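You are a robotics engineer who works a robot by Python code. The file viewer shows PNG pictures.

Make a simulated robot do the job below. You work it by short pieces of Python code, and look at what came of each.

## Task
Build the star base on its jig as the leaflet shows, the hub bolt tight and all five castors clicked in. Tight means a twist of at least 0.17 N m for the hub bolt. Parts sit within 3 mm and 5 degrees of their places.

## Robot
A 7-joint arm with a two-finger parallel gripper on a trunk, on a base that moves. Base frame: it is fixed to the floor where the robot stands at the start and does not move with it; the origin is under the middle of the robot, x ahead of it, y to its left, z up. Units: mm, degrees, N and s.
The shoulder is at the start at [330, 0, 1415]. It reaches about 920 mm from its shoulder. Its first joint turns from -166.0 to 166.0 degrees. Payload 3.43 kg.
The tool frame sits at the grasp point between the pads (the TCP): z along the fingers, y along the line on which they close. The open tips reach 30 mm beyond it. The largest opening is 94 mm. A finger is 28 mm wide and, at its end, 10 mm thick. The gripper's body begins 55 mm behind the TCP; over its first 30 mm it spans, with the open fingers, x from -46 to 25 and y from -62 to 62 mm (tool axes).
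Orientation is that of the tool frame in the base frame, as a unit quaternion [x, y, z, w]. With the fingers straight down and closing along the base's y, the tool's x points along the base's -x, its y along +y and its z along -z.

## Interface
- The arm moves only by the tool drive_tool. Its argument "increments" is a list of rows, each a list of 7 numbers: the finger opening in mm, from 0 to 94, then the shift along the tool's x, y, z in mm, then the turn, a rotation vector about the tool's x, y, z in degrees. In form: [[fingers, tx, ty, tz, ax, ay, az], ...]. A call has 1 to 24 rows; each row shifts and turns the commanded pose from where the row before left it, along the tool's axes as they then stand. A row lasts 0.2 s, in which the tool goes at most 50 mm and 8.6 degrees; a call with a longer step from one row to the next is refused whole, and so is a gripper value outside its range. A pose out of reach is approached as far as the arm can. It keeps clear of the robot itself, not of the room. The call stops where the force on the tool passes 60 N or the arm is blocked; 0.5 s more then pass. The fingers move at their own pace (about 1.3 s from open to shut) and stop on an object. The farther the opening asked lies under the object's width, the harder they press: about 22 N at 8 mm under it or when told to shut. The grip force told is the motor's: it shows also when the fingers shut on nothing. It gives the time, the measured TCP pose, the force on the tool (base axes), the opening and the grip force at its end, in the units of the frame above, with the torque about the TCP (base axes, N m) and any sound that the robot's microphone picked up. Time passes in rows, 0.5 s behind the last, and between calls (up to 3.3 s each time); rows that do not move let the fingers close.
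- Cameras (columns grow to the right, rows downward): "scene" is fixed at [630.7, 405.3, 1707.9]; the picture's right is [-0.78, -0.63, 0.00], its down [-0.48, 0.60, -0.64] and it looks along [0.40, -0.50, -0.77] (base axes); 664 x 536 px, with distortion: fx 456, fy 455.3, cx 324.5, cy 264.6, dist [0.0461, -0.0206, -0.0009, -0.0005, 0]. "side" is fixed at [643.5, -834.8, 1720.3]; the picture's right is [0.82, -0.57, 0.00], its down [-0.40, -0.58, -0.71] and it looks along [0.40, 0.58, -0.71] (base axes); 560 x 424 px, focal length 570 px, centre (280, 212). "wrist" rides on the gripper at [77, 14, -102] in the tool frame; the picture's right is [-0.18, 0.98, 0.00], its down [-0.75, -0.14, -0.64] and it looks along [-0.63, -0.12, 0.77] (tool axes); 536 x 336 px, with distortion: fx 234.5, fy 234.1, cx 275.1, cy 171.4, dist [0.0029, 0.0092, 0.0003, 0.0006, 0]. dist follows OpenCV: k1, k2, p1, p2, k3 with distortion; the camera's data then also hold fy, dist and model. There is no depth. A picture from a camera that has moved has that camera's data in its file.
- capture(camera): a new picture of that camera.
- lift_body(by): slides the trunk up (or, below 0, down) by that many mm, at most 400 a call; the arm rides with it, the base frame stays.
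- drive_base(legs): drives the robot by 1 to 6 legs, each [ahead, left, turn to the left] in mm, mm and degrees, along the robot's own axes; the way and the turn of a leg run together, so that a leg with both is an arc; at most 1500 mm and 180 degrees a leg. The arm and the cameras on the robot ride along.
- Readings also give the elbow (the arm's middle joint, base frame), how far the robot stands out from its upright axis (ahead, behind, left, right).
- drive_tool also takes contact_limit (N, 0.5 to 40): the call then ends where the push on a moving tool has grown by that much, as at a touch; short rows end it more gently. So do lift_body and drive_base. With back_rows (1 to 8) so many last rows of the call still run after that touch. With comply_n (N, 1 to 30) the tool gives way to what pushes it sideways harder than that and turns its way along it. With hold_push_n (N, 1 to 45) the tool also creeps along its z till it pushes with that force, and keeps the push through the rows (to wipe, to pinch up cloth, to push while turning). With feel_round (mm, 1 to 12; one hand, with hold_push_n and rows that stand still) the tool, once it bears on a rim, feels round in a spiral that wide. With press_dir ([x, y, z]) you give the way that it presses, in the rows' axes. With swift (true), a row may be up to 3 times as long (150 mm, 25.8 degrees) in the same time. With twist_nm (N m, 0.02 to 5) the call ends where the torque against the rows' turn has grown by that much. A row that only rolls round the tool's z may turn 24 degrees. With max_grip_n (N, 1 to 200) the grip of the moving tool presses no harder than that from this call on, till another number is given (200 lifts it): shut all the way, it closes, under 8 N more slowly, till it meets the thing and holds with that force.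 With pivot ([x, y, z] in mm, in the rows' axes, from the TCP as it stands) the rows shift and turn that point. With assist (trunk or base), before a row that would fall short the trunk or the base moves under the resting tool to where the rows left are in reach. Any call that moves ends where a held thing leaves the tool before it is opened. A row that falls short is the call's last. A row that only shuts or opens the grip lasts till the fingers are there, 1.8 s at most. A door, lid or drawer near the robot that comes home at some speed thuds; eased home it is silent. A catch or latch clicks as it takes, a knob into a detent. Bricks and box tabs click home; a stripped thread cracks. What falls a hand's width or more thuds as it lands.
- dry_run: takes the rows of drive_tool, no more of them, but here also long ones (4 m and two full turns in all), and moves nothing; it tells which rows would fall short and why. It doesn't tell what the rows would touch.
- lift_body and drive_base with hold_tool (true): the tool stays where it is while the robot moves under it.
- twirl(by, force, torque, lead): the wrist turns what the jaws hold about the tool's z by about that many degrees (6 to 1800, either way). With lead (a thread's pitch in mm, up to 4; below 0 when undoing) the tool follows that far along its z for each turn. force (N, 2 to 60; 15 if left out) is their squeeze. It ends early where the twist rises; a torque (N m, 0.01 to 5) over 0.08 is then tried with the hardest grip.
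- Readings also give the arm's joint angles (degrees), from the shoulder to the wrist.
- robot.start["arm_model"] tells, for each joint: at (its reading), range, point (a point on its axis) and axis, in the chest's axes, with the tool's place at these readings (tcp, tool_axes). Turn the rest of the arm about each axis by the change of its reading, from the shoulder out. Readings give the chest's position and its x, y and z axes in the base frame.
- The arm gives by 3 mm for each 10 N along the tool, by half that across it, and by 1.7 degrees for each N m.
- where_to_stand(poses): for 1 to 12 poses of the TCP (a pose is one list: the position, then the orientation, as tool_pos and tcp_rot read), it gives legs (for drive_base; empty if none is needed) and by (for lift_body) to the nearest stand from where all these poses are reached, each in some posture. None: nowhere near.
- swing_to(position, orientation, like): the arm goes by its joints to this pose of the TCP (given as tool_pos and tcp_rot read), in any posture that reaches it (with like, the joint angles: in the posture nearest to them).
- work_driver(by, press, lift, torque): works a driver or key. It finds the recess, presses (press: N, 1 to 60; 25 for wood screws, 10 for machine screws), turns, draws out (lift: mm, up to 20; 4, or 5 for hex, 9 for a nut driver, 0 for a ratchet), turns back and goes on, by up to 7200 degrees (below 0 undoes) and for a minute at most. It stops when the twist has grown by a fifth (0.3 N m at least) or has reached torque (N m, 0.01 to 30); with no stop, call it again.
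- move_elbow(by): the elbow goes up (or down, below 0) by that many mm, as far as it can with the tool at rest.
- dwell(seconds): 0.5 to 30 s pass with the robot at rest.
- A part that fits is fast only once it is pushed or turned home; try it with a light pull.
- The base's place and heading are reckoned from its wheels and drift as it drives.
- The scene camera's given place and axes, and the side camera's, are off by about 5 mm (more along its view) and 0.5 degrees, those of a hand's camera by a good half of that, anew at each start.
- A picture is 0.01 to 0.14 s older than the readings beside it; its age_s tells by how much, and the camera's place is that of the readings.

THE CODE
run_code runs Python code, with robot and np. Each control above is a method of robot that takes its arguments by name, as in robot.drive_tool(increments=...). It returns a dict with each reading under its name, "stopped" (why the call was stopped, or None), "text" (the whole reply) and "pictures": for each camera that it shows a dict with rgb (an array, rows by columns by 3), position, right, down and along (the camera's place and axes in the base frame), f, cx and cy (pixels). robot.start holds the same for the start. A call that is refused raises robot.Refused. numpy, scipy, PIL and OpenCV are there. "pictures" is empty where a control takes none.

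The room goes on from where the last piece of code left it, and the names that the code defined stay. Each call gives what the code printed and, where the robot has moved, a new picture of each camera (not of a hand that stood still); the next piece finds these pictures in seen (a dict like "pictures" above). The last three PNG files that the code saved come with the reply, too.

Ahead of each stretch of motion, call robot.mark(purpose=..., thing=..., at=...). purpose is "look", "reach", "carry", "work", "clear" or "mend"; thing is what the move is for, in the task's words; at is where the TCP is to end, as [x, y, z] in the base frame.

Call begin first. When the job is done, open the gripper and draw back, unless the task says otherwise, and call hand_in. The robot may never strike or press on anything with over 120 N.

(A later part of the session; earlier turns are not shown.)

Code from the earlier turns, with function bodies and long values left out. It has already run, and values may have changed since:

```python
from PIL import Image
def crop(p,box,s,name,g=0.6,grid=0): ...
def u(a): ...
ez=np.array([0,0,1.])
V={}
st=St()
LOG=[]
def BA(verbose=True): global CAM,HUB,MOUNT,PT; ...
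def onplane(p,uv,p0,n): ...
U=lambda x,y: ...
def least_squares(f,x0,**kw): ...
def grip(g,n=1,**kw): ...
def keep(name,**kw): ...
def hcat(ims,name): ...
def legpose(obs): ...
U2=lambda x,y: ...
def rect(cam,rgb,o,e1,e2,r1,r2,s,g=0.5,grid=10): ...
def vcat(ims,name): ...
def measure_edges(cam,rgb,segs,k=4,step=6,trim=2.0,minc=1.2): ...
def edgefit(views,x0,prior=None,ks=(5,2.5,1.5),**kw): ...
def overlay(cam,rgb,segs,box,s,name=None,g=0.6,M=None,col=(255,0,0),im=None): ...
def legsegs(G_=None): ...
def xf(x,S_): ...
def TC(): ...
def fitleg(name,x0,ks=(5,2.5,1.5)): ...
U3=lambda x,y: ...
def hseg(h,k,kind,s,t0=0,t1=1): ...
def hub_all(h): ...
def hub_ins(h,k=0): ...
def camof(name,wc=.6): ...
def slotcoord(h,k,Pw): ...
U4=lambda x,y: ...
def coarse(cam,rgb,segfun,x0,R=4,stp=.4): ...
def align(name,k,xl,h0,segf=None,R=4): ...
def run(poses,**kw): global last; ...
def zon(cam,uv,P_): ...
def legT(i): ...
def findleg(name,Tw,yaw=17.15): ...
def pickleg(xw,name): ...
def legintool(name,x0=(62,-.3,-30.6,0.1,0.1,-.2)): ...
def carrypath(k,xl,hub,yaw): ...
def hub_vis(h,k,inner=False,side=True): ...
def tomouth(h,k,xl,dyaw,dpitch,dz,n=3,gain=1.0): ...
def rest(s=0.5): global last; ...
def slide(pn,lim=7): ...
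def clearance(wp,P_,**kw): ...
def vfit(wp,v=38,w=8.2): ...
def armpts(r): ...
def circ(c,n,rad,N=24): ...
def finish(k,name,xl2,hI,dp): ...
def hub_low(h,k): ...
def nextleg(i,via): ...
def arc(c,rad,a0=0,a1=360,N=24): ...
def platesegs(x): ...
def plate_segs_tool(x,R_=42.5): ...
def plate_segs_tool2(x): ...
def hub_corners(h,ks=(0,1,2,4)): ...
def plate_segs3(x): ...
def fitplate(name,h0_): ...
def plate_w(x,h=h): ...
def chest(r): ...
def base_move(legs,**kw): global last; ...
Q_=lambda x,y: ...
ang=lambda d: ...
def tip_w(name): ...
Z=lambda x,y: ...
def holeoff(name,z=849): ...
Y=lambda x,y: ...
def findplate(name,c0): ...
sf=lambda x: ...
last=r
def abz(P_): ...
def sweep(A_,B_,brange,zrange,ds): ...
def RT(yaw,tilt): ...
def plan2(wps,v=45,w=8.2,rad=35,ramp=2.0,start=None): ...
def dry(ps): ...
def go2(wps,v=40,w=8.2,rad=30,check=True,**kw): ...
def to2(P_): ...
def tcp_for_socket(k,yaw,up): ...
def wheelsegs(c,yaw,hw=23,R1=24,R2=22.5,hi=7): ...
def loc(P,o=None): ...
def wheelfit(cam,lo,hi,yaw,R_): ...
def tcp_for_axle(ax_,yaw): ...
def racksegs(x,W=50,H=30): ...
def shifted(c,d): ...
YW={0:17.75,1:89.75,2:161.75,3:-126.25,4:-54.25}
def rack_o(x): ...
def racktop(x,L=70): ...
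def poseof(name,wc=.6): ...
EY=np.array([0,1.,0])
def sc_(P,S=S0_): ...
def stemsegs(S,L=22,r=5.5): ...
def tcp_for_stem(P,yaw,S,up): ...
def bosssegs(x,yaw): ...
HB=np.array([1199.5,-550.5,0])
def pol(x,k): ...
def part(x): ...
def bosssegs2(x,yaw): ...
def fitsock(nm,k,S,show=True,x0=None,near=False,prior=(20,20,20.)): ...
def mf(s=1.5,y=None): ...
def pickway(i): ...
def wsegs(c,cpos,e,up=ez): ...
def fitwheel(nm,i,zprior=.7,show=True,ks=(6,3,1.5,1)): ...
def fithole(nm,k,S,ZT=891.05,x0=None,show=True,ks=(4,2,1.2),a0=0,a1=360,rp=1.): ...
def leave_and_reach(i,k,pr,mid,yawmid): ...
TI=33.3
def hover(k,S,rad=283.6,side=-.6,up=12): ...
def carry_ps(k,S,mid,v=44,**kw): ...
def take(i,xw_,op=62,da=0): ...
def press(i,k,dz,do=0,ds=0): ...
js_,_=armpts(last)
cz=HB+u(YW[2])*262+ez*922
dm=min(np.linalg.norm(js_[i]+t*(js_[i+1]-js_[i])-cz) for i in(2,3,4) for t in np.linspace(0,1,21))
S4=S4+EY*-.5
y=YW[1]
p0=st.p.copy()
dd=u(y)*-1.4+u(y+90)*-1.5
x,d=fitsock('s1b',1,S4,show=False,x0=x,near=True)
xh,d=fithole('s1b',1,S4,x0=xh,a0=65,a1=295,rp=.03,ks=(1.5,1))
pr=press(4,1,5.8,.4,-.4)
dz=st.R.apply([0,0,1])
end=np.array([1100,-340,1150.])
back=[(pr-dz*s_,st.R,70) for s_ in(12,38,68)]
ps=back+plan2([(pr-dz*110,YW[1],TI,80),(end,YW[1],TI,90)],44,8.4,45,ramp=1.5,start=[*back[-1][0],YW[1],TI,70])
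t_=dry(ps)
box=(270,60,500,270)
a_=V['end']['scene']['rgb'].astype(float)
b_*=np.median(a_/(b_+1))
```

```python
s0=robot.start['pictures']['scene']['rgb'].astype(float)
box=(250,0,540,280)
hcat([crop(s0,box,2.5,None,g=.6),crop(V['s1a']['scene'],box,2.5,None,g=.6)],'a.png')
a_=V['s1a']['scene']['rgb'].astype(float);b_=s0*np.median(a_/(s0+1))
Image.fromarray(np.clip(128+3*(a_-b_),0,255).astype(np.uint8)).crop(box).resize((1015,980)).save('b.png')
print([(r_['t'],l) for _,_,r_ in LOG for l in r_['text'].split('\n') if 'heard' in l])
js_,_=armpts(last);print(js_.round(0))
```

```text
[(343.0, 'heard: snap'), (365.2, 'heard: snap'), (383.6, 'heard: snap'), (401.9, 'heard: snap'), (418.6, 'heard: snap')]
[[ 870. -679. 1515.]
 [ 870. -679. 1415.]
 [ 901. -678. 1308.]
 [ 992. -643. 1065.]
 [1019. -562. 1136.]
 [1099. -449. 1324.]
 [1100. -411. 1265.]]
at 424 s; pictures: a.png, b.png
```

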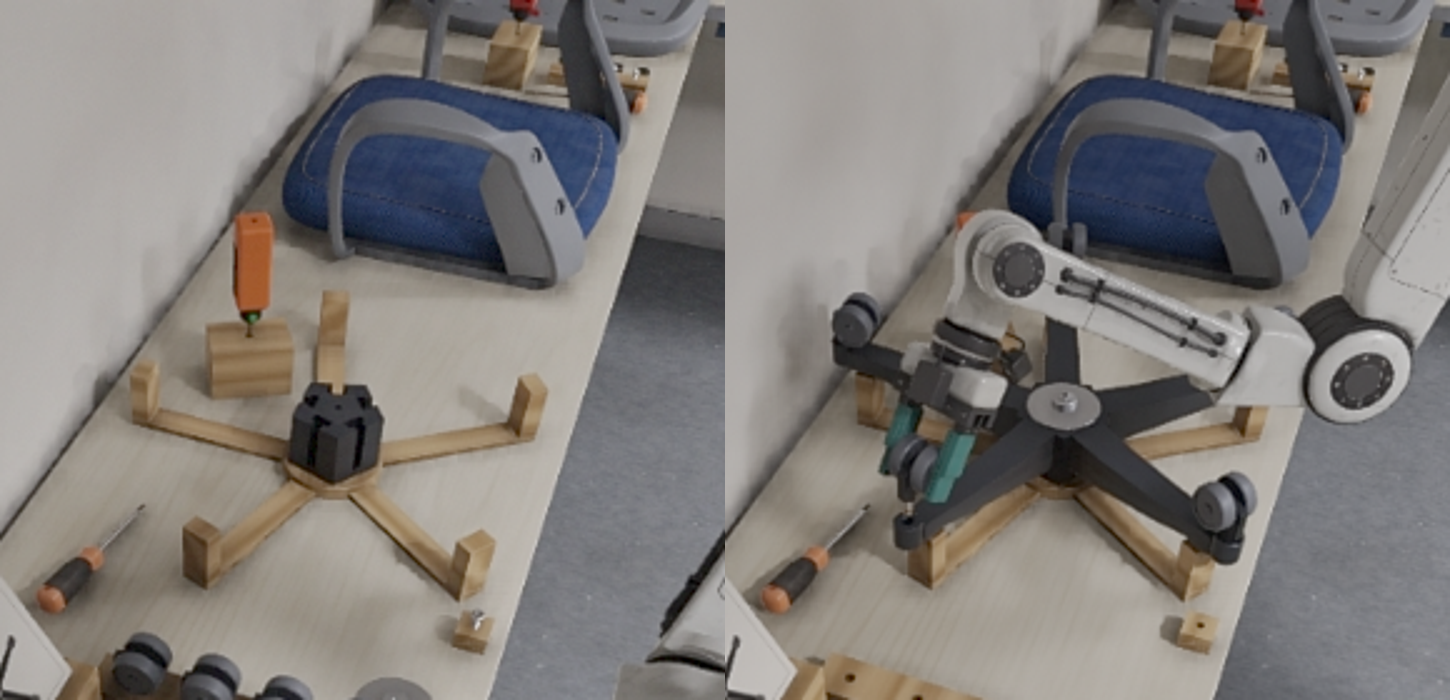

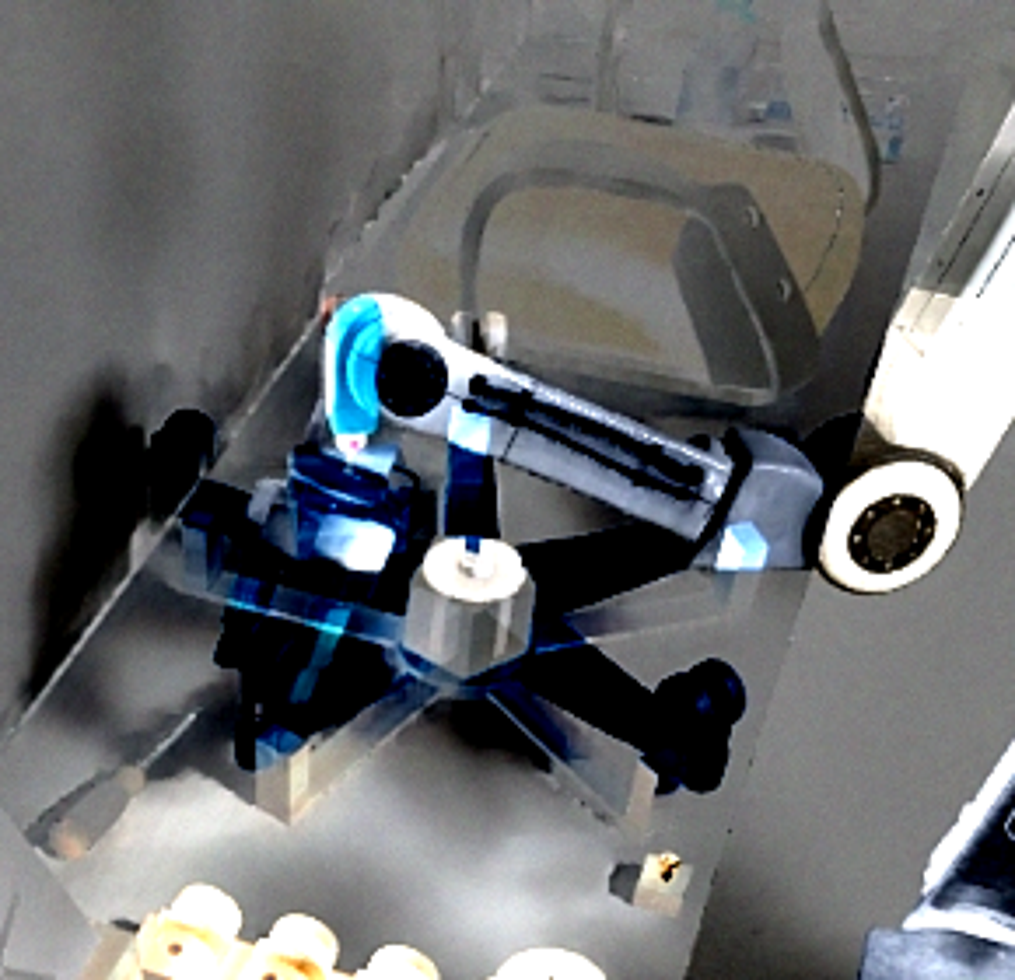

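Request:
hand_in()

```text
Handed in.
```

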